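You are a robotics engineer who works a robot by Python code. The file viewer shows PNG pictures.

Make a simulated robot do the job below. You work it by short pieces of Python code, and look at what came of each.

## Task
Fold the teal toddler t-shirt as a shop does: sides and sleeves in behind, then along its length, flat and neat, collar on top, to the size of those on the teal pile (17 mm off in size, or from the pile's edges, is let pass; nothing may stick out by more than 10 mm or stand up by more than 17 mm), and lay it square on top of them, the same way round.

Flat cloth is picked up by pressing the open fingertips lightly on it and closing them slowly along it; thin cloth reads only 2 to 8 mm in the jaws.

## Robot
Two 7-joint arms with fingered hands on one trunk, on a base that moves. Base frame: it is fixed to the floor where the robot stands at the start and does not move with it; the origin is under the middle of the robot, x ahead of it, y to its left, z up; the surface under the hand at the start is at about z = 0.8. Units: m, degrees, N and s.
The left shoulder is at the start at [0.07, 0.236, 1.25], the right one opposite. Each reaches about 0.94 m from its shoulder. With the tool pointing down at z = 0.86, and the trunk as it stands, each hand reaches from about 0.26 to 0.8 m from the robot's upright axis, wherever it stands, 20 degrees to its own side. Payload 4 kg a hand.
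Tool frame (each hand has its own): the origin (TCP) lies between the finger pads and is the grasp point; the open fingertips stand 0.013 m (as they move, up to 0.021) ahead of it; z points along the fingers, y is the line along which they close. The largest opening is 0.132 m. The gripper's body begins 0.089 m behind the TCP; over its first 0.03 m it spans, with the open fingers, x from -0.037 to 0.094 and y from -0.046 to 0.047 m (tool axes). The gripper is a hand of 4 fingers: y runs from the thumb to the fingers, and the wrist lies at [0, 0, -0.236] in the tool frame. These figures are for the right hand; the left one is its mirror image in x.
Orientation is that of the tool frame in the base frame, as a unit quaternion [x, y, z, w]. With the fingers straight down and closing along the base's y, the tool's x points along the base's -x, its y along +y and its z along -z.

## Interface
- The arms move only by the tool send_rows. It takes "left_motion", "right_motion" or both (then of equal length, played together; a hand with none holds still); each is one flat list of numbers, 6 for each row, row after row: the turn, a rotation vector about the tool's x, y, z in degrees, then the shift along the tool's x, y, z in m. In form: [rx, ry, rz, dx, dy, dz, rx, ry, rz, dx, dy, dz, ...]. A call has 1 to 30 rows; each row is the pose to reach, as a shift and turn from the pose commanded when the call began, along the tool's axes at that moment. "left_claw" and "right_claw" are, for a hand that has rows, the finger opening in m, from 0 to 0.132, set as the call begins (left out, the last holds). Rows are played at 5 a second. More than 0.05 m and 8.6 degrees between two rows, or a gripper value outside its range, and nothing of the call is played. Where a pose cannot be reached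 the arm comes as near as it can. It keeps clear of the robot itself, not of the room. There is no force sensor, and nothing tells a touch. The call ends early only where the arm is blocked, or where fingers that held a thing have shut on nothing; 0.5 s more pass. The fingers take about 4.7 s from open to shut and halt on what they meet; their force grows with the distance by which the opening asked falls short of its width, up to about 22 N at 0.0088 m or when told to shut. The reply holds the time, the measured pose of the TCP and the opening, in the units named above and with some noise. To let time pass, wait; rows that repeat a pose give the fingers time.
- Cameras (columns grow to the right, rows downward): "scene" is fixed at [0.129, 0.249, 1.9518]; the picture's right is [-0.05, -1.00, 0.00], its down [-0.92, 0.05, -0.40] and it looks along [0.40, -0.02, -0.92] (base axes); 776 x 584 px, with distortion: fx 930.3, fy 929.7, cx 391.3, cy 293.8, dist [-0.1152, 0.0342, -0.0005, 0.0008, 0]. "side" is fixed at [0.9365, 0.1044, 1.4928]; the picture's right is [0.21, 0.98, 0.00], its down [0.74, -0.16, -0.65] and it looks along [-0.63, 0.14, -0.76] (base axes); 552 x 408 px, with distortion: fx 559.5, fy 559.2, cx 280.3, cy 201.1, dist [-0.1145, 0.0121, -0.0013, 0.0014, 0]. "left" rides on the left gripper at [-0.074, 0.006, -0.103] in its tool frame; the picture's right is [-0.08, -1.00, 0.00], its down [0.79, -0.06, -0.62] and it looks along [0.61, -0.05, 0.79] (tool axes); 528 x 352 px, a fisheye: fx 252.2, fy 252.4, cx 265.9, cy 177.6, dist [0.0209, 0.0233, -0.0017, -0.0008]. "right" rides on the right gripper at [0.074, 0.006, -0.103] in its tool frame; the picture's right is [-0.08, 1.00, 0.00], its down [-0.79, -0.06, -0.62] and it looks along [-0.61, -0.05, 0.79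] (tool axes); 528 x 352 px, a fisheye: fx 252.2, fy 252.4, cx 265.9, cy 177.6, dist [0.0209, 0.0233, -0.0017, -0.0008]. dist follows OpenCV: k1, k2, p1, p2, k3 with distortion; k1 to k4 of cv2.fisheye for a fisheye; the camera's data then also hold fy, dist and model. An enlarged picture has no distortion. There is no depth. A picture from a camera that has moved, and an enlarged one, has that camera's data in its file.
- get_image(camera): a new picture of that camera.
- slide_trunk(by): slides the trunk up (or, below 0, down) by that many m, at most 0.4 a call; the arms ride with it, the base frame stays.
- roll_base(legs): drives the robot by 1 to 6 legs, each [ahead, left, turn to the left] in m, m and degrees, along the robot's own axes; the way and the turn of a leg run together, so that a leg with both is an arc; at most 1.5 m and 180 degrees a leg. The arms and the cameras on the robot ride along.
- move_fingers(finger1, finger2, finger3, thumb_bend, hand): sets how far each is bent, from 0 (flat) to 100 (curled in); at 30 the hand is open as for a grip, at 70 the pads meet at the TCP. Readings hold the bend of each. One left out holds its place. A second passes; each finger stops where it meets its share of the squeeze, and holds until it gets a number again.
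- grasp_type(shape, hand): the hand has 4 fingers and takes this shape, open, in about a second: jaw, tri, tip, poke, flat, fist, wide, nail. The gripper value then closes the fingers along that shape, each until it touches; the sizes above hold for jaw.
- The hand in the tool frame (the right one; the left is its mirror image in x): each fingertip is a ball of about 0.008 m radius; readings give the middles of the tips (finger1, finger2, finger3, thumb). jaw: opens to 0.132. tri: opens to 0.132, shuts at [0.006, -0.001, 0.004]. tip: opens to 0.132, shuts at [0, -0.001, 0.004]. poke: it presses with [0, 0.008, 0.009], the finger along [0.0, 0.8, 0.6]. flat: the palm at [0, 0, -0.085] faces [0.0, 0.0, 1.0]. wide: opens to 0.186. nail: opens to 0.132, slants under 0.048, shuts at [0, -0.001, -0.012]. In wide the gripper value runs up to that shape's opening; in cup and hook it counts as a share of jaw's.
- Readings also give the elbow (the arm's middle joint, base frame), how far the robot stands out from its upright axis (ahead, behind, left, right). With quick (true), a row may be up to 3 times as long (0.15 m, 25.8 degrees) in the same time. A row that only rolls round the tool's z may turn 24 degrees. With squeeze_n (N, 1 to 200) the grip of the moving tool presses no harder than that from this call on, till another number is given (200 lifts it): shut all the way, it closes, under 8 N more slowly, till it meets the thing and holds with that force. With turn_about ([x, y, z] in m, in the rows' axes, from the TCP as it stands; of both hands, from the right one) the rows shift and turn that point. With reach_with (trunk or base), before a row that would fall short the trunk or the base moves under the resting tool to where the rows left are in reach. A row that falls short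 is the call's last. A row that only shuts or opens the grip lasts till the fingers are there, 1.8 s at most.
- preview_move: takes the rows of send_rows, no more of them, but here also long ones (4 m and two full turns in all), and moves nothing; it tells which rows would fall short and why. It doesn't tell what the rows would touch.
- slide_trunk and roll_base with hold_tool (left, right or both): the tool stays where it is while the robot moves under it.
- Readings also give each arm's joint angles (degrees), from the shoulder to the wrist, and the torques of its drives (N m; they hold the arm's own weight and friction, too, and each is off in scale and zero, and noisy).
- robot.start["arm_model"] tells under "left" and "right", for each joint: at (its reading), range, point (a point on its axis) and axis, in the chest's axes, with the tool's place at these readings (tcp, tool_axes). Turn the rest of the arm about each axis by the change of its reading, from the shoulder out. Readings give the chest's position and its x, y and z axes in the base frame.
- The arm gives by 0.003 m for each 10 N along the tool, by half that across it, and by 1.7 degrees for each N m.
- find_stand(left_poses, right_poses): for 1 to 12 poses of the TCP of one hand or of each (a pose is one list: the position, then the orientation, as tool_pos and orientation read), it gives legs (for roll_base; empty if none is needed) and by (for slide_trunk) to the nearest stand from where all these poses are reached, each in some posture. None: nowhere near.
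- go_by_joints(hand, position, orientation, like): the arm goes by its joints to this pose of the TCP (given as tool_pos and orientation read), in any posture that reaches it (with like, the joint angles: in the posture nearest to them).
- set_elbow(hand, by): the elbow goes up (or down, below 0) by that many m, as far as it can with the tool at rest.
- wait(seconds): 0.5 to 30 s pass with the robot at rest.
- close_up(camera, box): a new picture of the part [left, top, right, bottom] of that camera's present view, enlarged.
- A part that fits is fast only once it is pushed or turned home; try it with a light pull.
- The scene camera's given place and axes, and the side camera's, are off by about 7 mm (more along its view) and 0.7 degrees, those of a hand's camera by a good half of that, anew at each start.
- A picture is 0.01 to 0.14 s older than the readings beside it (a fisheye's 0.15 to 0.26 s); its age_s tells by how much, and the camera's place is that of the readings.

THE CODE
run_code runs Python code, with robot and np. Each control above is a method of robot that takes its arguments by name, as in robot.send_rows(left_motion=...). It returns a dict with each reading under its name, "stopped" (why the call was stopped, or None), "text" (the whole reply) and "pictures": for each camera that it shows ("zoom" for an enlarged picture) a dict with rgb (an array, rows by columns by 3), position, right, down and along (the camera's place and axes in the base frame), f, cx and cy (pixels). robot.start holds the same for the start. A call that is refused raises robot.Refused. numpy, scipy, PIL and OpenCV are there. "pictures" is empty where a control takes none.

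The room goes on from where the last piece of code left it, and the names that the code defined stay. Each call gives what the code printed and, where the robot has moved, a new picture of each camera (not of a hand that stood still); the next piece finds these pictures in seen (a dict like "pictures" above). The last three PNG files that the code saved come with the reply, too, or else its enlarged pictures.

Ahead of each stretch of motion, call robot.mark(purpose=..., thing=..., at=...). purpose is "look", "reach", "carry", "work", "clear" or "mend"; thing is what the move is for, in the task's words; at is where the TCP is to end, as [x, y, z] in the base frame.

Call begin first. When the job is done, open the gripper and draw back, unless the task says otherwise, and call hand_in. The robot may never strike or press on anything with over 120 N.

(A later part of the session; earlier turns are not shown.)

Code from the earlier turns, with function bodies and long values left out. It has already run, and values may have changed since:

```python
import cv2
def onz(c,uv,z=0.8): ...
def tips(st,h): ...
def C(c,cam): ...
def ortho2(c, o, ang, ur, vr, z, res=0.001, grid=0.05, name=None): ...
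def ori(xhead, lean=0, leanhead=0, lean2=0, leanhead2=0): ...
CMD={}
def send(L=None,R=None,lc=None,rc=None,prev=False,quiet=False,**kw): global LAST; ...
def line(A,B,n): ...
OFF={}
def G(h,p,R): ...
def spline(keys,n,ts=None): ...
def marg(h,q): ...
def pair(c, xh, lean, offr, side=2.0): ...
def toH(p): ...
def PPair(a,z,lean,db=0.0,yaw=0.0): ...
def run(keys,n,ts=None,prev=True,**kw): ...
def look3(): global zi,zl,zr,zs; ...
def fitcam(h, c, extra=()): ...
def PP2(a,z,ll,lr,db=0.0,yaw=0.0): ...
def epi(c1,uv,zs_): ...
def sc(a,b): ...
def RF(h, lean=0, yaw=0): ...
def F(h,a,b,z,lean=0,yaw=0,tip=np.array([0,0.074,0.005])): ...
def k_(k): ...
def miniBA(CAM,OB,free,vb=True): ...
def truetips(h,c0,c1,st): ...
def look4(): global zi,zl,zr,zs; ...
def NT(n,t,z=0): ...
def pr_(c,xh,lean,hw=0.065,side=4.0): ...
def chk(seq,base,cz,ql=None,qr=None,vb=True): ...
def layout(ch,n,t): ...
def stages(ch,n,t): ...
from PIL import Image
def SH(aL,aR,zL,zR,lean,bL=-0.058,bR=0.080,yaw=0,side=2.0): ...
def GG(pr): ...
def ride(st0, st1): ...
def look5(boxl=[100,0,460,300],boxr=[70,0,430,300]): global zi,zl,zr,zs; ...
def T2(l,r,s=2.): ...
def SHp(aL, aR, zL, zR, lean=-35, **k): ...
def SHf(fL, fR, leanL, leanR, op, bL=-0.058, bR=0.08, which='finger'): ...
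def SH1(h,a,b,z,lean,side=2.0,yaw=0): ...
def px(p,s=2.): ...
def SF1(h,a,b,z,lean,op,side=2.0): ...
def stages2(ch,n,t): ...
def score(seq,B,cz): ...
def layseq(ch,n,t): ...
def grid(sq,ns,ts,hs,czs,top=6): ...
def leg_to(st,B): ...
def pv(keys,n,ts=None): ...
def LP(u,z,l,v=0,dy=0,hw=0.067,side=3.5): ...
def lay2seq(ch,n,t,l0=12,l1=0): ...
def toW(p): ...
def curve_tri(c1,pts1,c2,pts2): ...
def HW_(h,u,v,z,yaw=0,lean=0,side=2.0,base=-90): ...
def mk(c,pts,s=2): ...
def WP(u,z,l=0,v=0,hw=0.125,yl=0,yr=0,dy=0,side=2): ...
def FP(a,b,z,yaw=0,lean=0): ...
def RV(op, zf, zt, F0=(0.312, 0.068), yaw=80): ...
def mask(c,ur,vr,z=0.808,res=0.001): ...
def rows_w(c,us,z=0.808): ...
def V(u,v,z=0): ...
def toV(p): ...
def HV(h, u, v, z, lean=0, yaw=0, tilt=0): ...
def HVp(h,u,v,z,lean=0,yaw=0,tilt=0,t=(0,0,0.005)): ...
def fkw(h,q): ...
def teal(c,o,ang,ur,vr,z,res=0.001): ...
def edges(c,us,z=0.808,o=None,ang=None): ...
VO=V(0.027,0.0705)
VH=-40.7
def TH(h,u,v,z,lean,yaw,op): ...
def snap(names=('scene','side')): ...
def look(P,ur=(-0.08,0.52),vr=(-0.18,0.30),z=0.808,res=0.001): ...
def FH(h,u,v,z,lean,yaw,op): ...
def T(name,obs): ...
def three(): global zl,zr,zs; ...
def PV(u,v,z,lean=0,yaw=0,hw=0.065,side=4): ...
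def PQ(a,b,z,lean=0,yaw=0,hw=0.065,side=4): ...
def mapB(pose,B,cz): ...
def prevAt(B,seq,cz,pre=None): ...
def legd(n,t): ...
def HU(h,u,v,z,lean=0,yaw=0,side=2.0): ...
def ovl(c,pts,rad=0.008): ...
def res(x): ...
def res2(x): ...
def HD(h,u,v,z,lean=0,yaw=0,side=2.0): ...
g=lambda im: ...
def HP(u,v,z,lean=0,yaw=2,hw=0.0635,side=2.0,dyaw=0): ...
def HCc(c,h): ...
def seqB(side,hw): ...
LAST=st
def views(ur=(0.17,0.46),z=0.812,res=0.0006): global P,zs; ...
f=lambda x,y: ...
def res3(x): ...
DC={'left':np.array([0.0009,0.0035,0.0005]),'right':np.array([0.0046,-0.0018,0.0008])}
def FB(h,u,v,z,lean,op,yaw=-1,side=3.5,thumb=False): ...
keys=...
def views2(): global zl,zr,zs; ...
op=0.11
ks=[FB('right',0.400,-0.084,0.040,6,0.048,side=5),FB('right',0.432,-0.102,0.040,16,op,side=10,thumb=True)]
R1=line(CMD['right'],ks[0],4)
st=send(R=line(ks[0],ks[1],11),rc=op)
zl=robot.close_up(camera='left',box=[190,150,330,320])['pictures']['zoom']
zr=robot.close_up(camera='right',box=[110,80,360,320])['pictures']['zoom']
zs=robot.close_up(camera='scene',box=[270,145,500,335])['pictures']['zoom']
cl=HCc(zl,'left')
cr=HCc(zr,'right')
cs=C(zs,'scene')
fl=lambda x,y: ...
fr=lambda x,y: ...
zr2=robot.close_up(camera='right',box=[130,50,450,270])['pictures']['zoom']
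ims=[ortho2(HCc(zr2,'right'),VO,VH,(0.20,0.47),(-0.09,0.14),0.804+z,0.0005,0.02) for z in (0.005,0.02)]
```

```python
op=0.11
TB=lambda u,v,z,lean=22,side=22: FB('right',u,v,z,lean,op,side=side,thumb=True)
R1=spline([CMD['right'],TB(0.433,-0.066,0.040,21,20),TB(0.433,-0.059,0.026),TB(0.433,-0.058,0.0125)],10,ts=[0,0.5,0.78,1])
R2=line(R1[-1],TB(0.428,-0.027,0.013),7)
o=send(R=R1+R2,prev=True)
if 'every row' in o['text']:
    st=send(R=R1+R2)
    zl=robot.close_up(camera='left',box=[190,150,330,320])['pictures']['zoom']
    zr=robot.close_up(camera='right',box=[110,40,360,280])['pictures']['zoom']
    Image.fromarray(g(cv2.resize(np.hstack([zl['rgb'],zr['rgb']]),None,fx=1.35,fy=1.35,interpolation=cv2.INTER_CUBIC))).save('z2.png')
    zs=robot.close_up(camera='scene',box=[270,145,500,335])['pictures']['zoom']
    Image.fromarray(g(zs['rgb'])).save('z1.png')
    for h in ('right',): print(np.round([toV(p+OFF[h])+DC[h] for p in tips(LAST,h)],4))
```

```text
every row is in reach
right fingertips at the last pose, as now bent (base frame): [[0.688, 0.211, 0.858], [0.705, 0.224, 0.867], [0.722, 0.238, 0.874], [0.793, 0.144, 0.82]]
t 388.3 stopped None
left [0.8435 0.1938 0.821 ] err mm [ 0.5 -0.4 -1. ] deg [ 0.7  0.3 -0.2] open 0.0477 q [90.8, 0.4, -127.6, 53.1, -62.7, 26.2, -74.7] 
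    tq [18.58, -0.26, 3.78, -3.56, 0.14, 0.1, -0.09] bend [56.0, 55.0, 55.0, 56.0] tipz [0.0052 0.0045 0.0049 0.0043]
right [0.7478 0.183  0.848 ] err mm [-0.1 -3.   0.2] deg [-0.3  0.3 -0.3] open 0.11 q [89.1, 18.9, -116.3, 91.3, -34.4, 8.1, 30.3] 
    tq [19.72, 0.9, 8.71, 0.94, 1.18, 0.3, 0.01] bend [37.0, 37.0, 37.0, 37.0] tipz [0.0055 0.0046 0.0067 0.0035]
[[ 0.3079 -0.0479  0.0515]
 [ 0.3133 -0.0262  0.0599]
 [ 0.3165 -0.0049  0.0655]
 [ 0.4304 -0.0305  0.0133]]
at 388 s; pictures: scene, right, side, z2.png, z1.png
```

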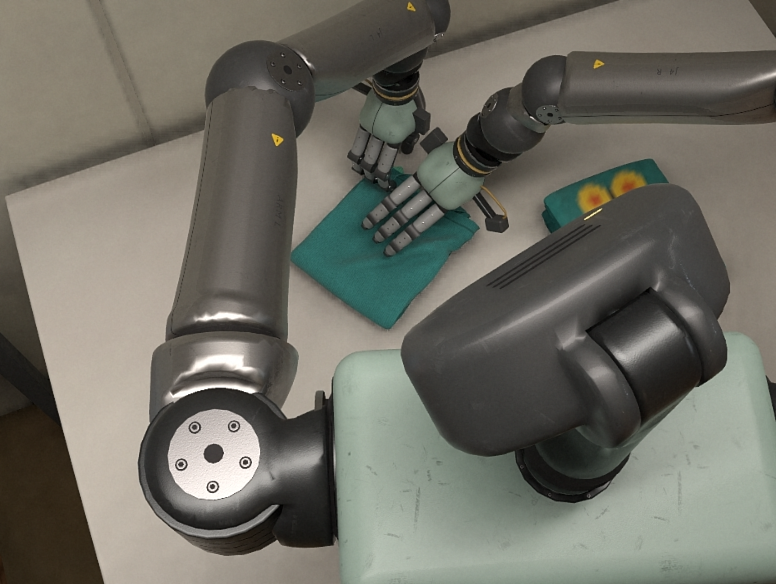

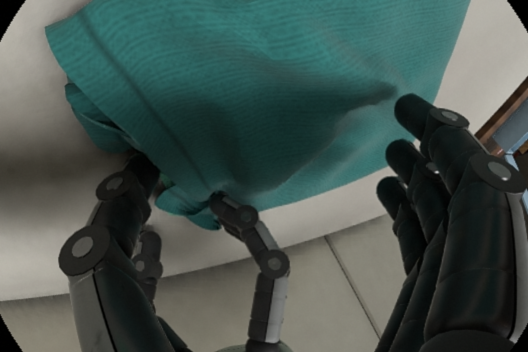

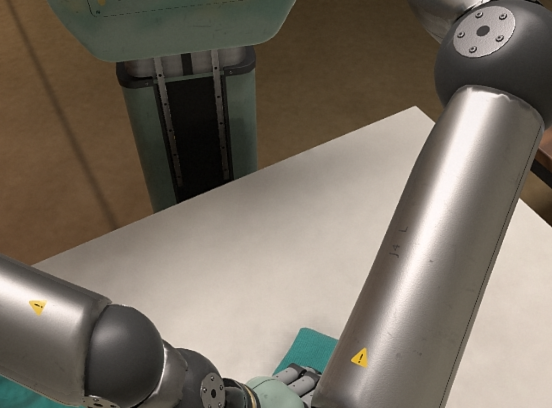

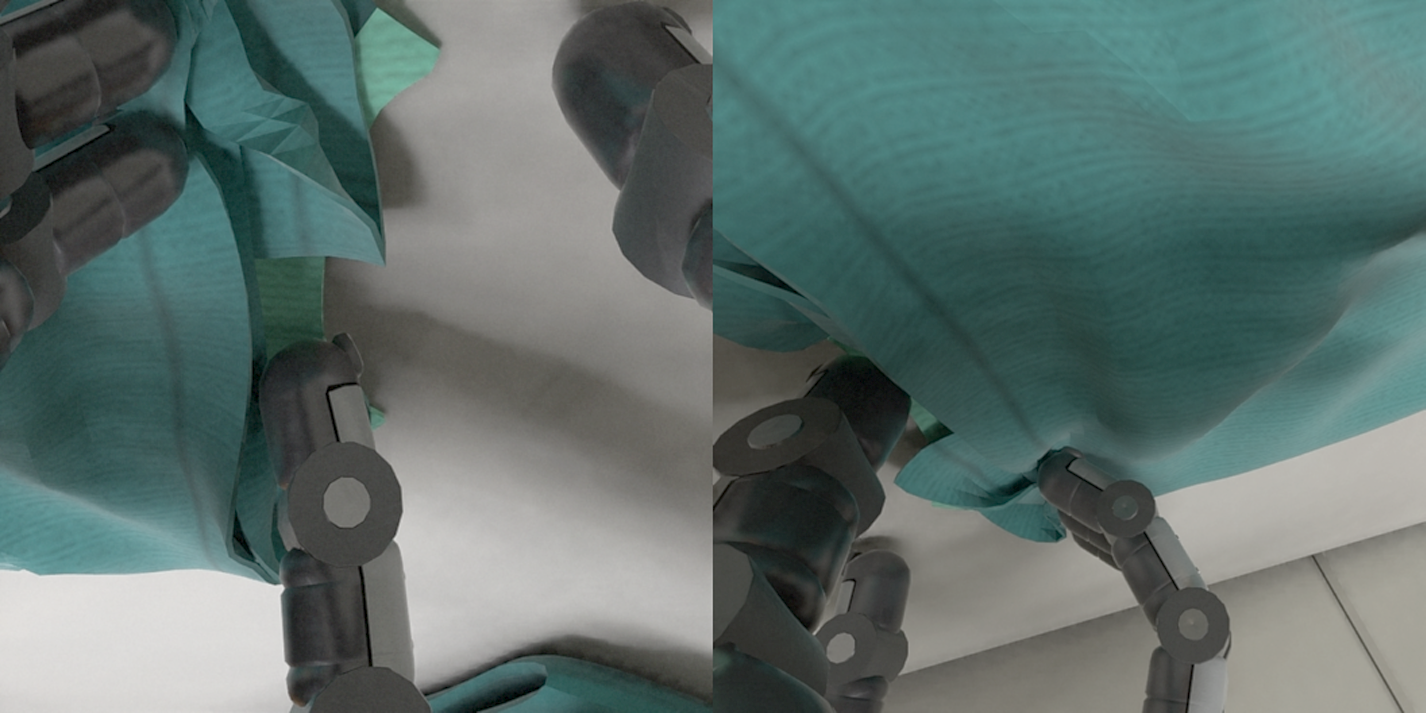

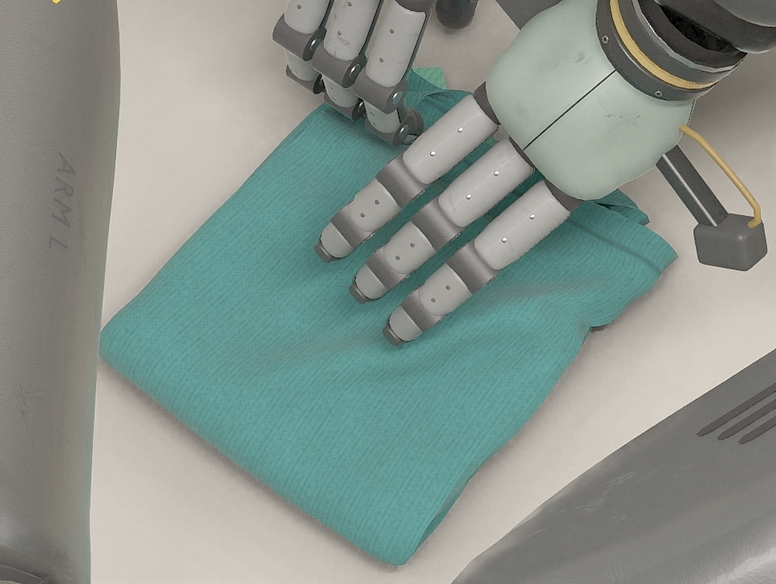

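```python
zr=robot.close_up(camera='right',box=[20,10,220,210])['pictures']['zoom']
zs=robot.close_up(camera='scene',box=[430,185,500,255])['pictures']['zoom']
Image.fromarray(g(cv2.resize(zr['rgb'],None,fx=1.5,fy=1.5,interpolation=cv2.INTER_CUBIC))).save('z1.png')
Image.fromarray(g(zs['rgb'])).save('z2.png')
cr=HCc(zr,'right')
ims=[ortho2(cr,VO,VH,(0.37,0.47),(-0.0,0.14),0.804+z,0.00025,0.01) for z in (0.006,0.016)]
Image.fromarray(g(np.hstack(ims))).save('o.png')
```

```text
at 388 s; pictures: z1.png, z2.png, o.png
```

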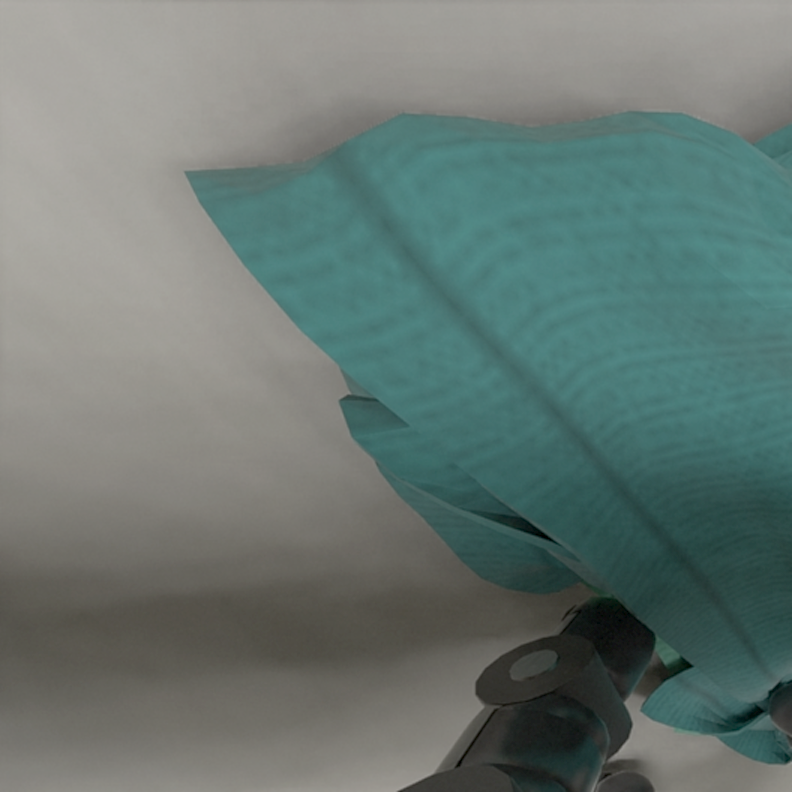

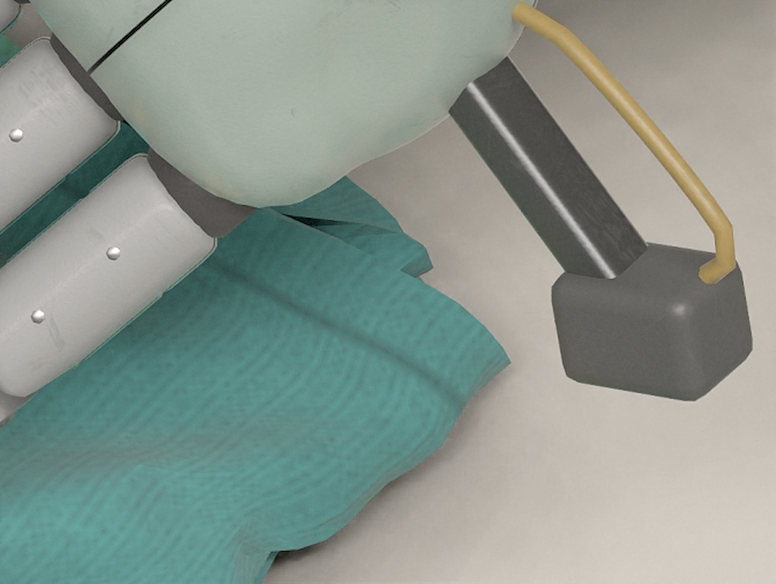

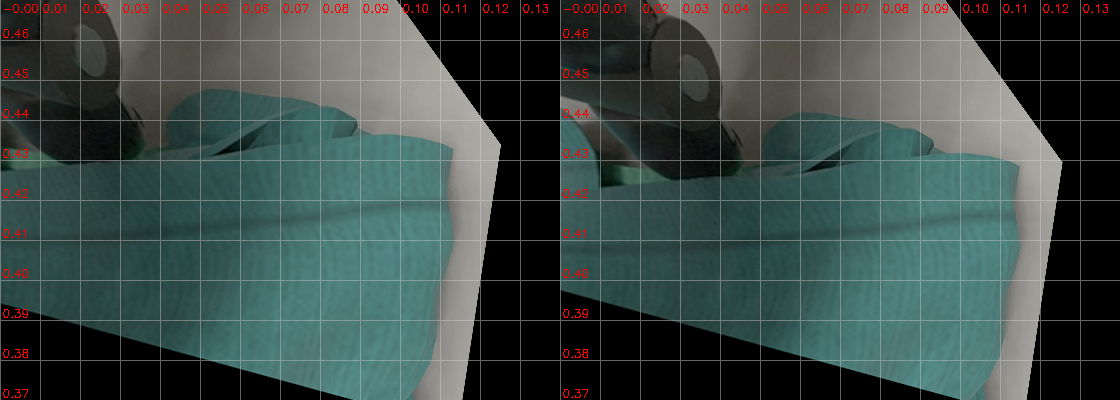

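```python
op=0.132
TB=lambda u,v,z,lean=16,side=20: FB('right',u,v,z,lean,op,side=side,thumb=True)
R1=spline([CMD['right'],TB(0.440,-0.032,0.030,19,21),TB(0.458,-0.054,0.034)],7)
o=send(R=R1,prev=True)
st=send(R=R1,rc=op)
zl=robot.close_up(camera='left',box=[200,180,320,320])['pictures']['zoom']
zr=robot.close_up(camera='right',box=[30,40,220,240])['pictures']['zoom']
Image.fromarray(g(cv2.resize(np.hstack([zl['rgb'],zr['rgb']]),None,fx=1.35,fy=1.35,interpolation=cv2.INTER_CUBIC))).save('z2.png')
print(np.round([toV(p+OFF['right'])+DC['right'] for p in tips(LAST,'right')],4))
```

```text
every row is in reach
right fingertips at the last pose, as now bent (base frame): [[0.682, 0.18, 0.87], [0.699, 0.194, 0.878], [0.715, 0.209, 0.885], [0.79, 0.111, 0.844]]
t 390.1 stopped None
left [0.8434 0.1936 0.8211] err mm [ 0.4 -0.6 -0.9] deg [ 0.8  0.2 -0.1] open 0.0477 q [90.9, 0.5, -127.5, 53.2, -62.8, 26.2, -74.7] 
    tq [18.17, -0.81, 3.85, -3.66, 0.25, 0.13, -0.08] bend [56.0, 56.0, 55.0, 56.0] tipz [0.0052 0.0045 0.0049 0.0043]
right [0.7428 0.151  0.8656] err mm [-0.6 -3.8 -0.1] deg [ 0.1 -0.  -0.4] open 0.1318 q [94.4, 21.3, -118.0, 98.2, -38.0, 4.0, 31.9] 
    tq [19.19, 0.64, 8.46, 0.34, 1.19, 0.27, -0.01] bend [30.0, 30.0, 30.0, 30.0] tipz [0.0064 0.0048 0.0061 0.0042]
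[[ 0.3139 -0.0747  0.0654]
 [ 0.3166 -0.0538  0.0745]
 [ 0.3195 -0.0319  0.0807]
 [ 0.4614 -0.0579  0.0331]]
at 390 s; pictures: scene, right, side, z2.png
```

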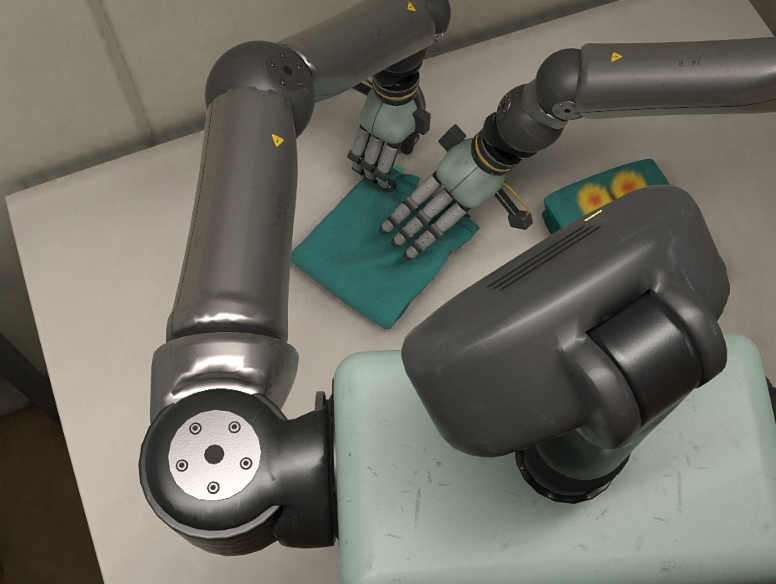

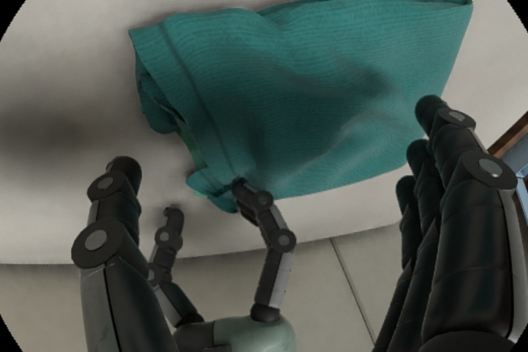

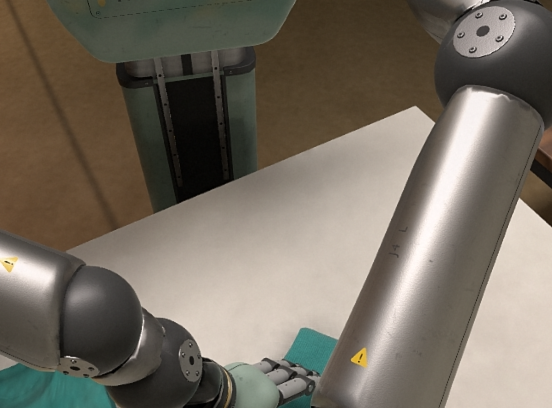

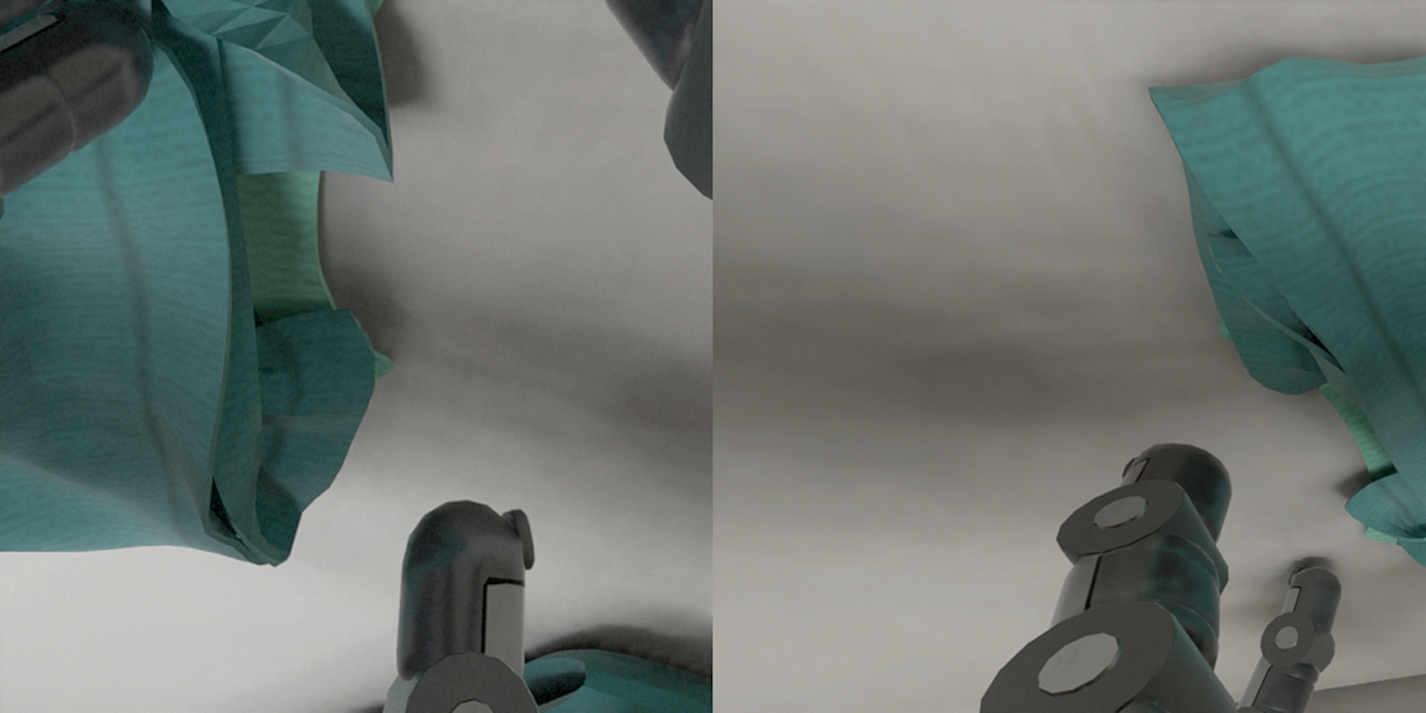

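```python
cl=HCc(zl,'left');cr=HCc(zr,'right')
T('collar tip',[(cl,fl(392,363)),(cr,fr(1219,328))])
T('flap corner',[(cl,fl(348,310)),(cr,fr(1290,395))])
T('flap inner edge',[(cl,fl(290,315)),(cr,fr(1322,386))])
T('flap end mid',[(cl,fl(374,355)),(cr,fr(1252,375))])
T('hem corner',[(cl,fl(272,566)),(cr,fr(1149,88))])
T('thumb',[(cl,fl(462,552)),(cr,fr(1178,495))])
T('lthumb?',[(cl,fl(392,180)),(cr,fr(1346,506))])
for uv in [(325,270),(320,180)]: print(np.round(toV(onz(cl,fl(*uv),0.807)[0]),4))
```

```text
collar tip [ 0.4477 -0.0682 -0.0013] [array([10.3,  4.7]), array([ 9.1, -2.9])]
flap corner [ 0.4399 -0.0457  0.003 ] [array([15.8,  6.1]), array([10.9, -3.3])]
flap inner edge [ 0.4303 -0.0466  0.0045] [array([17.6,  5.5]), array([12., -3.])]
flap end mid [ 0.4449 -0.0569  0.0045] [array([13.9,  6.1]), array([10.9, -3.6])]
hem corner [ 0.4277 -0.1214  0.0172] [array([10. ,  4.2]), array([16.7, -2.4])]
thumb [ 0.462  -0.0591  0.037 ] [array([13.2, 10.4]), array([11.2, -6.8])]
lthumb? [0.4441 0.0005 0.0103] [array([13.5,  4.8]), array([ 6. , -2.2])]
[ 0.4317 -0.0328  0.003 ]
[ 0.4303 -0.0094  0.003 ]
at 390 s; pictures: none, as the robot has not moved
```

```python
R1=spline([CMD['right'],TB(0.442,-0.049,0.024),TB(0.4385,-0.047,0.0095)],6)
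R2=line(R1[-1],TB(0.440,-0.031,0.0088),5)
st=send(R=R1+R2)
def v3():
    global zl,zr,zs
    zl=robot.close_up(camera='left',box=[200,160,330,310])['pictures']['zoom']
    zr=robot.close_up(camera='right',box=[10,10,220,240])['pictures']['zoom']
    Image.fromarray(g(cv2.resize(np.hstack([zl['rgb'],zr['rgb']]),None,fx=1.35,fy=1.35,interpolation=cv2.INTER_CUBIC))).save('z2.png')
    zs=robot.close_up(camera='scene',box=[270,145,500,335])['pictures']['zoom']
    Image.fromarray(g(ortho2(C(zs,'scene'),VO,VH,(0.20,0.47),(-0.09,0.14),0.804+0.012,0.0004,0.02))).save('o.png')
v3()
print(np.round([toV(p+OFF['right'])+DC['right'] for p in tips(LAST,'right')],4))
```

```text
t 392.6 stopped None
left [0.8435 0.1938 0.8211] err mm [ 0.5 -0.4 -0.9] deg [ 0.7  0.3 -0.2] open 0.0474 q [90.9, 0.5, -127.5, 53.2, -62.8, 26.3, -74.7] 
    tq [18.2, -0.33, 3.85, -3.26, 0.25, -0.04, -0.07] bend [56.0, 56.0, 55.0, 56.0] tipz [0.0052 0.0045 0.0049 0.0043]
right [0.7443 0.1806 0.8405] err mm [-0.4 -3.4  0. ] deg [ 0.1  0.1 -0.5] open 0.1318 q [90.7, 16.3, -117.6, 93.0, -37.4, 2.9, 31.7] 
    tq [20.49, 0.57, 8.81, 0.72, 1.09, 0.26, 0.06] bend [30.0, 30.0, 30.0, 30.0] tipz [0.0064 0.0048 0.0061 0.0042]
[[ 0.2957 -0.0511  0.0404]
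 [ 0.2985 -0.0302  0.0495]
 [ 0.3014 -0.0083  0.0557]
 [ 0.4432 -0.0347  0.0079]]
at 393 s; pictures: scene, right, side, z2.png, o.png
```

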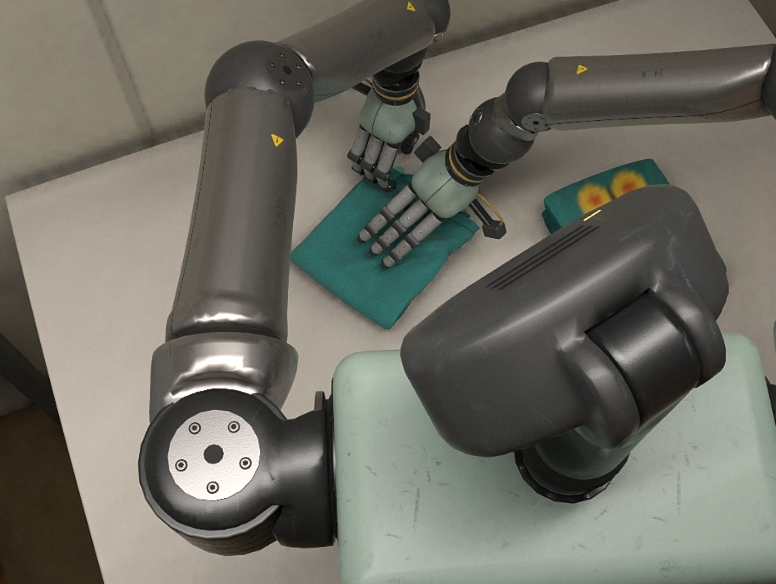

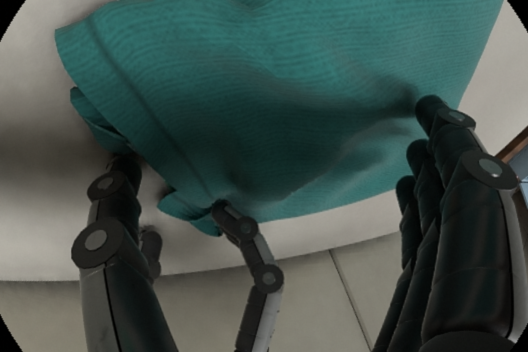

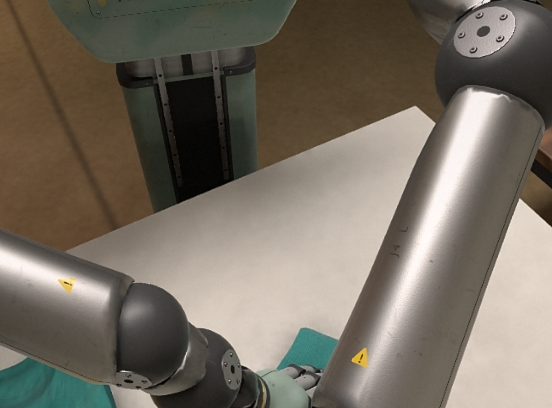

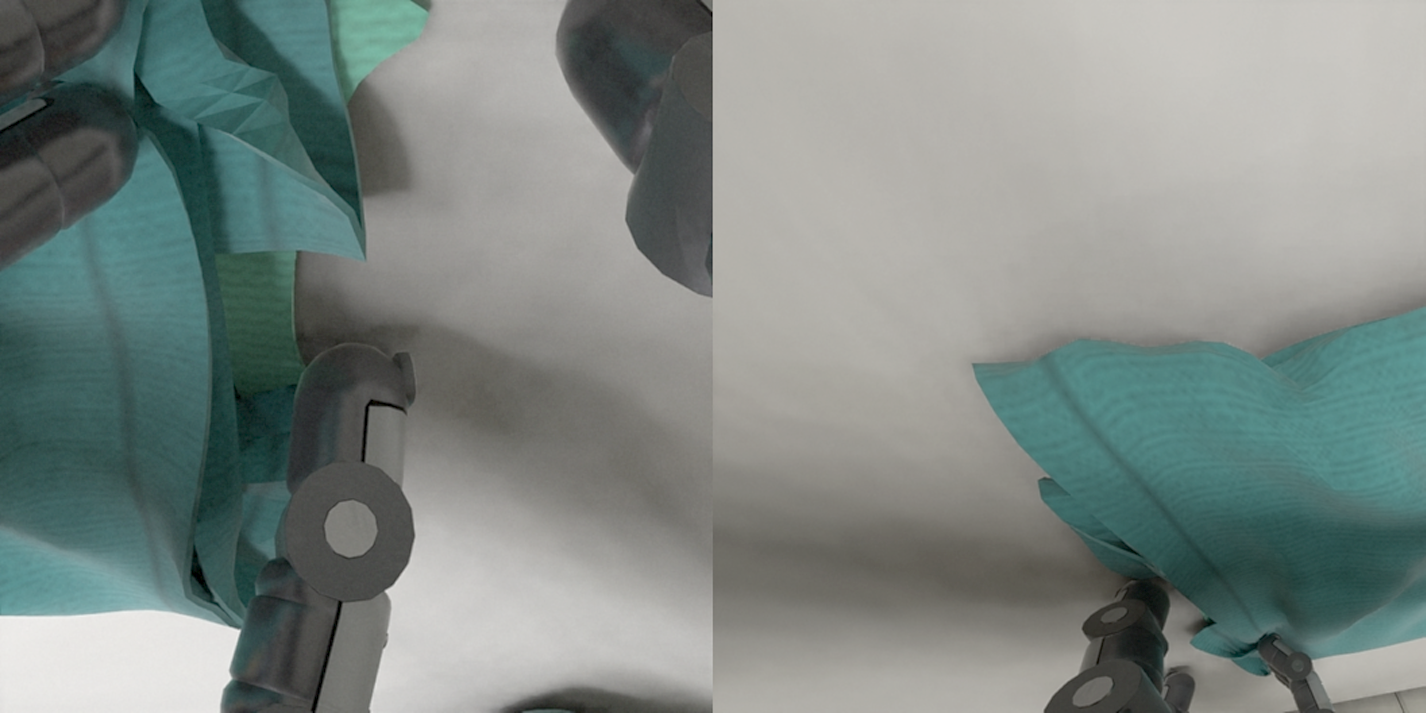

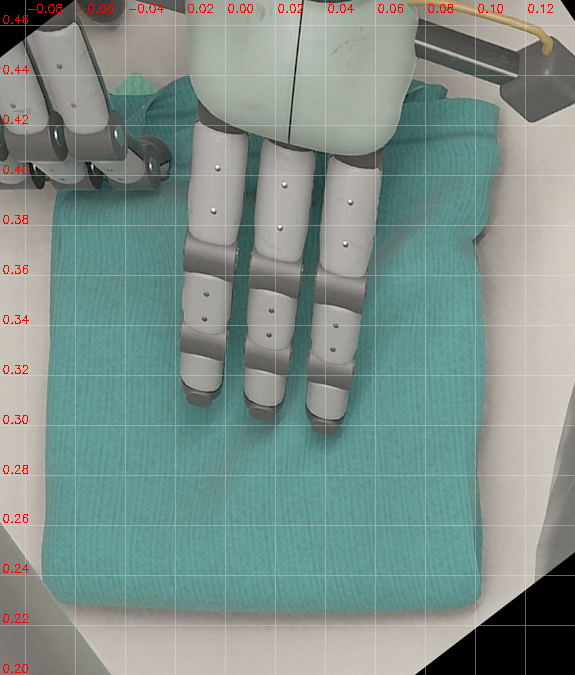

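```python
R1=spline([CMD['right'],TB(0.440,-0.036,0.016),TB(0.436,-0.048,0.017),TB(0.4355,-0.049,0.0050,16,20)],8)
st=send(R=R1)
v3()
print(np.round([toV(p+OFF['right'])+DC['right'] for p in tips(LAST,'right')],4))
```

```text
t 394.7 stopped None
left [0.8434 0.1938 0.8215] err mm [ 0.4 -0.4 -0.5] deg [ 0.7  0.2 -0.1] open 0.0474 q [90.9, 0.4, -127.6, 53.1, -62.8, 26.3, -74.7] 
    tq [17.82, -0.94, 3.65, -3.59, 0.2, 0.18, -0.11] bend [56.0, 55.0, 55.0, 56.0] tipz [0.0052 0.0059 0.0049 0.0043]
right [0.7295 0.1708 0.8391] err mm [-0.1 -2.5  2.4] deg [-0.1 -0.4 -0.4] open 0.1318 q [91.3, 18.0, -118.9, 97.0, -36.4, 0.6, 32.6] 
    tq [17.35, 0.69, 6.68, 1.01, 0.73, 0.19, 0.11] bend [30.0, 30.0, 30.0, 30.0] tipz [0.0064 0.0048 0.0061 0.0043]
[[ 0.2909 -0.0684  0.0383]
 [ 0.2935 -0.0475  0.0474]
 [ 0.2963 -0.0256  0.0537]
 [ 0.4376 -0.0508  0.0076]]
at 395 s; pictures: scene, right, side, z2.png, o.png
```

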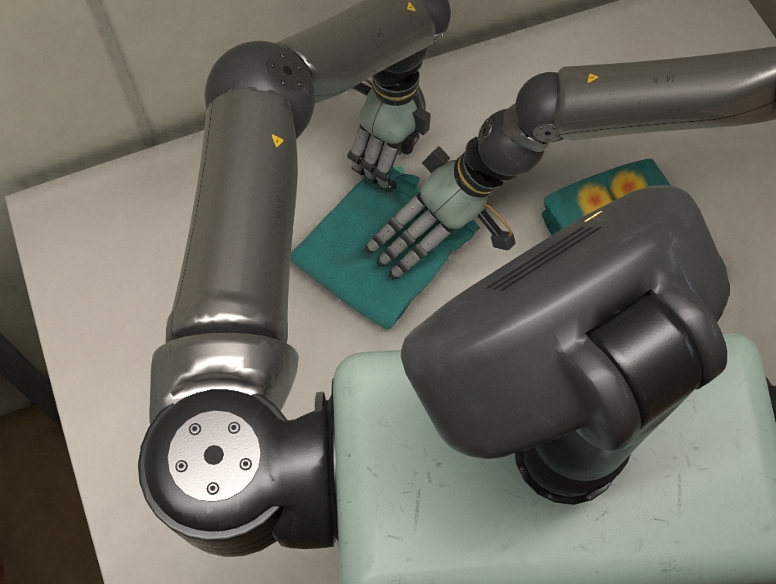

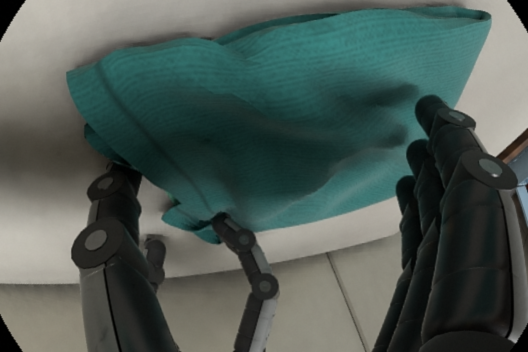

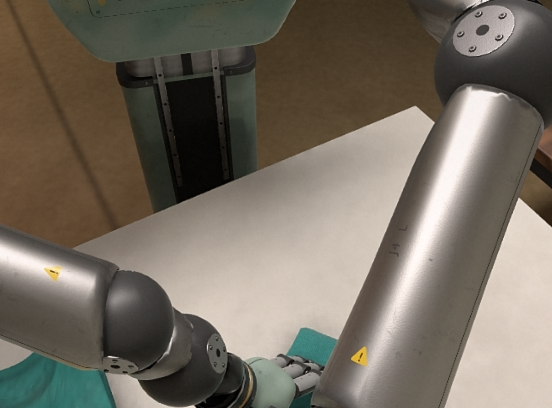

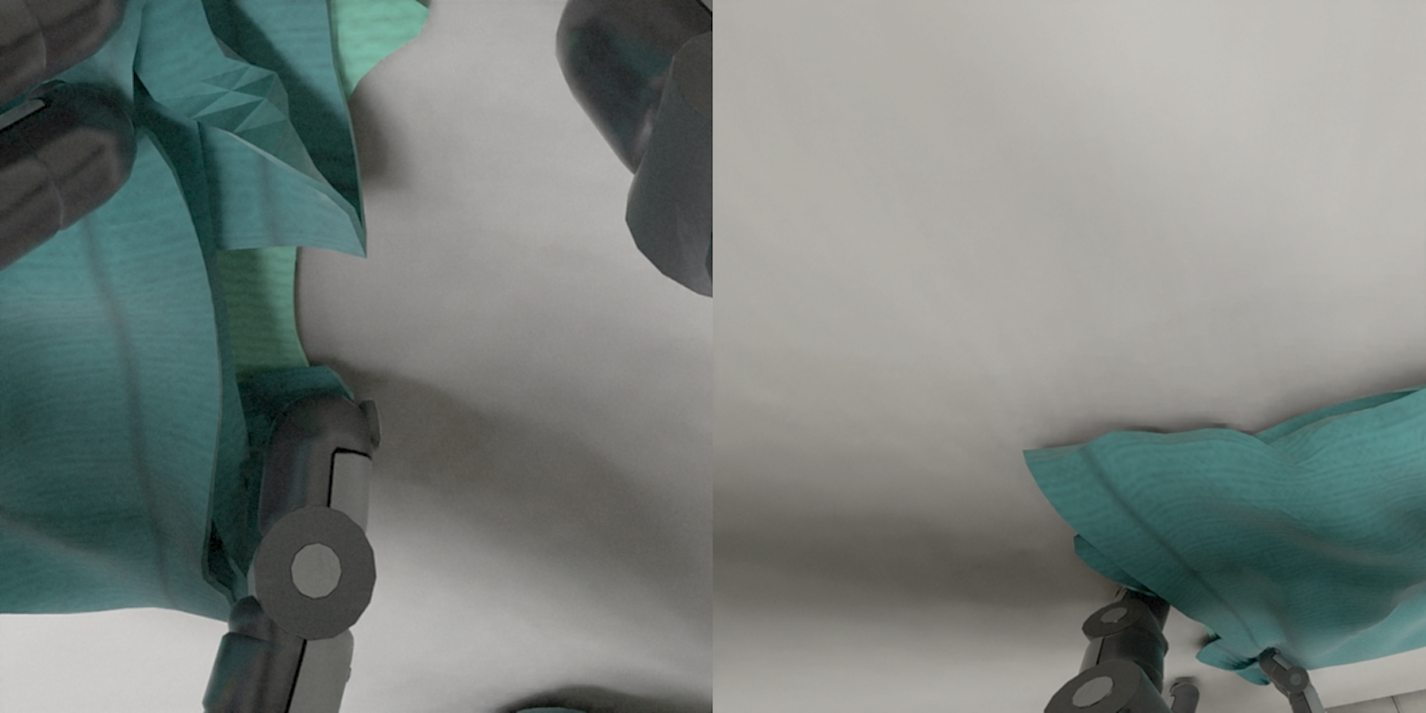

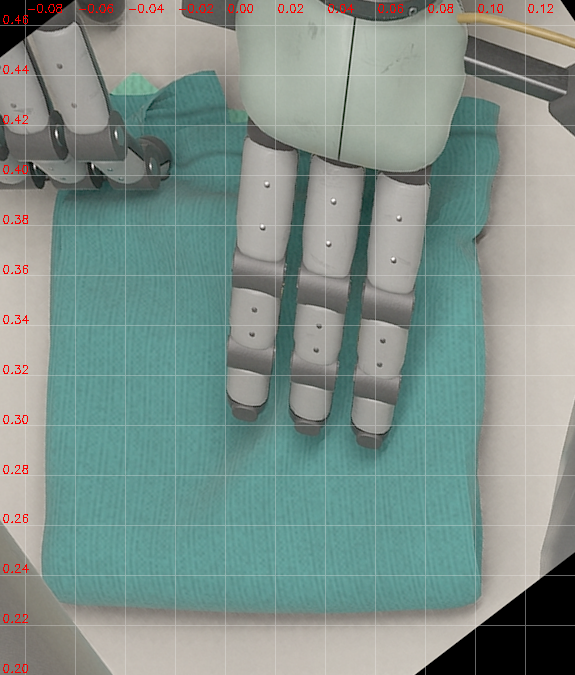

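```python
R1=spline([CMD['right'],TB(0.436,-0.047,0.0064),TB(0.438,-0.036,0.0062)],5)
st=send(R=R1)
v3()
```

```text
t 396.2 stopped None
left [0.8433 0.1937 0.8214] err mm [ 0.3 -0.5 -0.6] deg [ 0.7  0.2 -0.1] open 0.0474 q [90.9, 0.4, -127.6, 53.1, -62.8, 26.3, -74.7] 
    tq [18.32, -1.03, 3.74, -3.52, 0.18, 0.16, -0.07] bend [56.0, 56.0, 55.0, 56.0] tipz [0.0052 0.0044 0.0049 0.0043]
right [0.7395 0.178  0.8393] err mm [-0.5 -3.5  1.4] deg [-0.4 -0.2 -0.6] open 0.1314 q [91.1, 16.3, -118.4, 94.1, -37.1, 2.1, 32.5] 
    tq [18.82, 0.52, 7.75, 0.5, 0.99, 0.27, -0.01] bend [30.0, 30.0, 30.0, 30.0] tipz [0.0064 0.0048 0.0061 0.0037]
at 396 s; pictures: scene, right, side, z2.png, o.png
```

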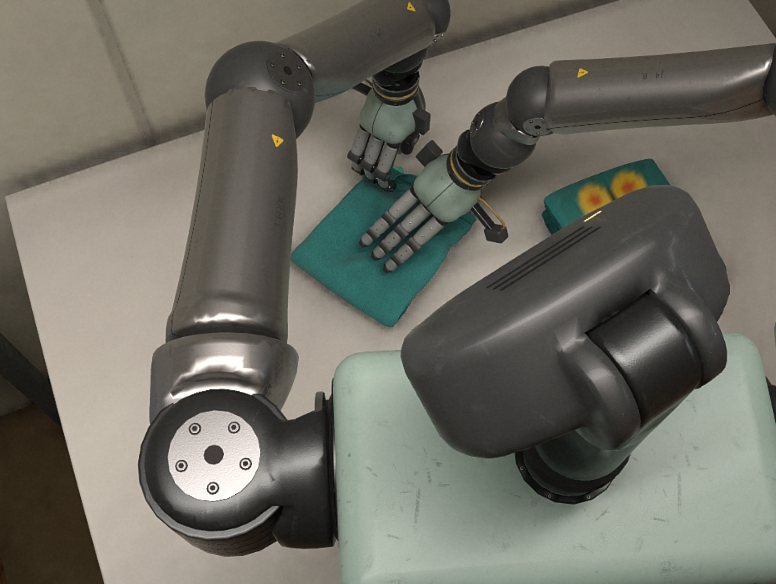

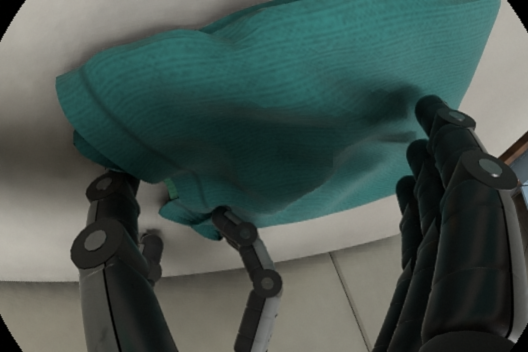

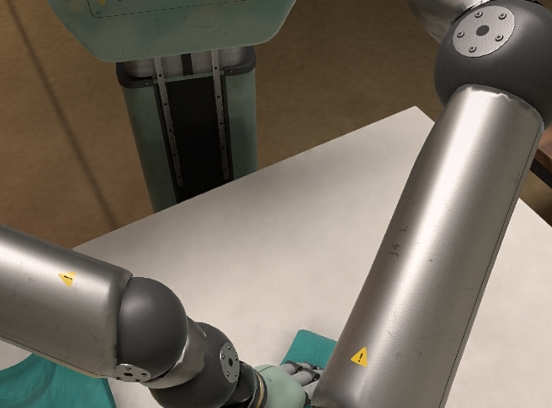

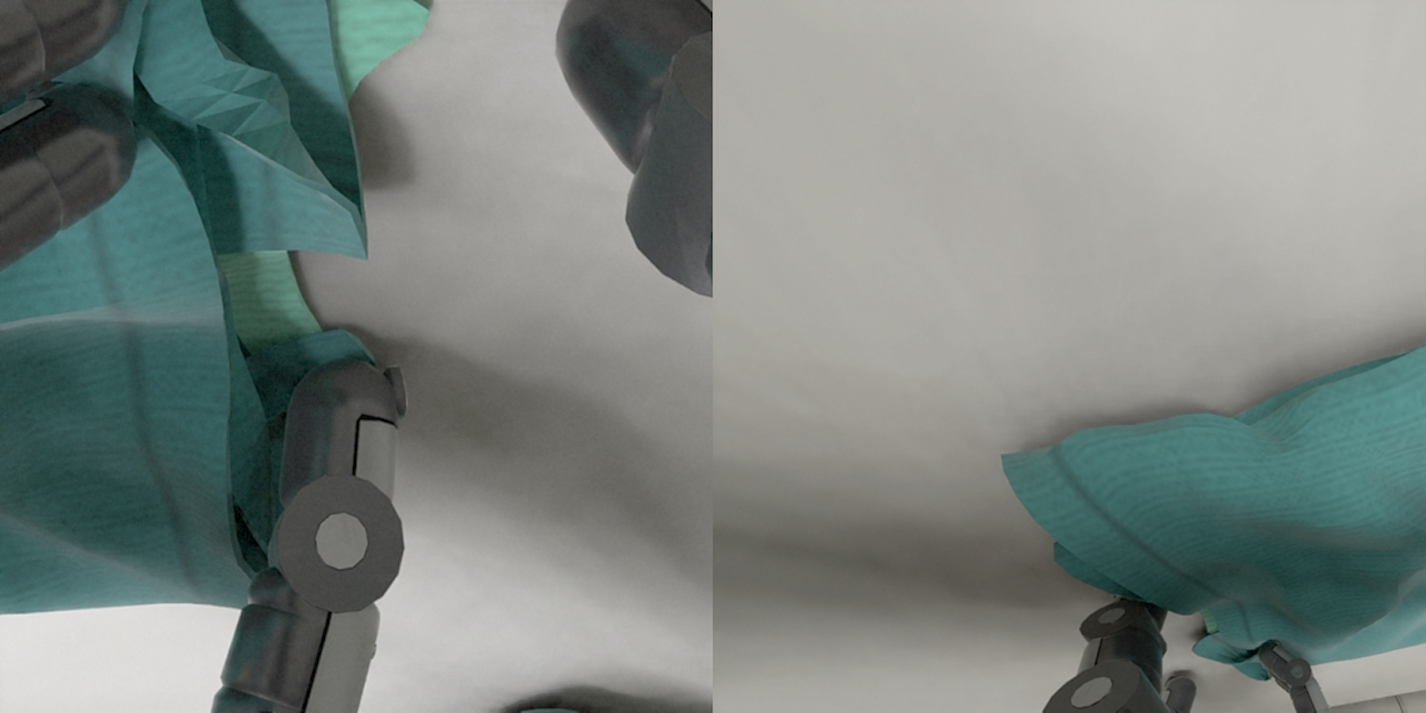

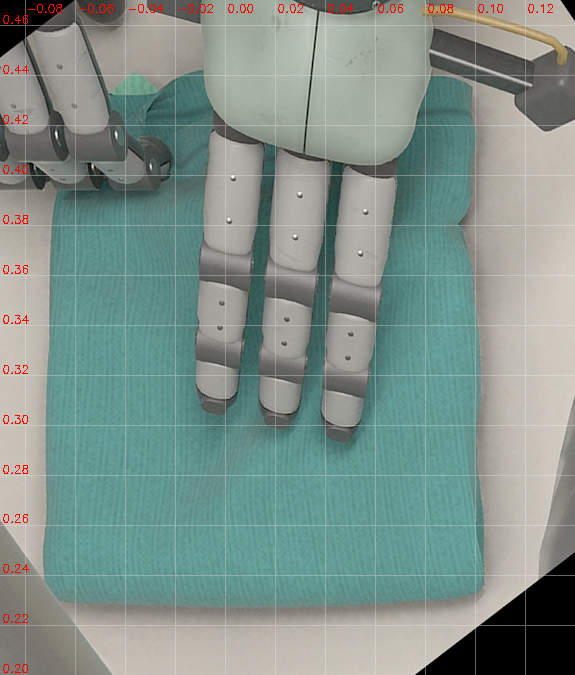

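```python
R1=spline([CMD['right'],TB(0.4355,-0.047,0.0064),TB(0.4335,-0.0495,0.0066)],5)
R2=spline([R1[-1],TB(0.440,-0.052,0.026),FB('right',0.402,-0.100,0.050,4,0.048,side=16)],14,ts=[0,0.25,1])
o=send(R=R1+R2,prev=True)
st=send(R=R1+R2[:4],quiet=True)
st=send(R=R2[4:],rc=0.048)
zl=robot.close_up(camera='left',box=[190,150,330,320])['pictures']['zoom']
zr=robot.close_up(camera='right',box=[180,70,400,300])['pictures']['zoom']
Image.fromarray(g(cv2.resize(np.hstack([zl['rgb'],zr['rgb']]),None,fx=1.35,fy=1.35,interpolation=cv2.INTER_CUBIC))).save('z2.png')
zs=robot.close_up(camera='scene',box=[270,145,500,335])['pictures']['zoom']
Image.fromarray(g(ortho2(C(zs,'scene'),VO,VH,(0.20,0.47),(-0.09,0.14),0.804+0.012,0.0004,0.02))).save('o.png')
for h in ('left','right'): print(np.round([toV(p+OFF[h])+DC[h] for p in tips(LAST,h)],4))
```

```text
every row is in reach
right fingertips at the last pose, as now bent (base frame): [[0.678, 0.119, 0.853], [0.693, 0.135, 0.861], [0.709, 0.151, 0.866], [0.804, 0.034, 0.852]]
t 400.9 stopped None
left [0.8436 0.1929 0.8214] err mm [ 0.6 -1.3 -0.6] deg [ 0.4  0.1 -0.2] open 0.048 q [91.0, 1.0, -127.2, 53.9, -62.5, 25.8, -74.5] 
    tq [18.25, -0.27, 3.98, -3.31, 0.43, -0.01, -0.06] bend [56.0, 55.0, 55.0, 56.0] tipz [0.0052 0.0044 0.0049 0.0043]
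right [0.7474 0.0847 0.8601] err mm [-0.7 -3.   0.1] deg [-0.3 -0.  -0.2] open 0.049 q [99.2, 22.5, -122.4, 103.8, -44.5, -3.6, 31.5] 
    tq [19.4, 1.49, 7.66, 0.35, 0.72, -0.05, 0.04] bend [56.0, 56.0, 56.0, 55.0] tipz [0.0054 0.0045 0.0048 0.003 ]
[[0.405  0.0744 0.0131]
 [0.4049 0.0515 0.0151]
 [0.4043 0.0286 0.0159]
 [0.4704 0.0506 0.0102]]
[[ 0.4033 -0.1252  0.0432]
 [ 0.4026 -0.1023  0.0507]
 [ 0.4056 -0.0805  0.0564]
 [ 0.4701 -0.1041  0.0477]]
at 401 s; pictures: scene, right, side, z2.png, o.png
```

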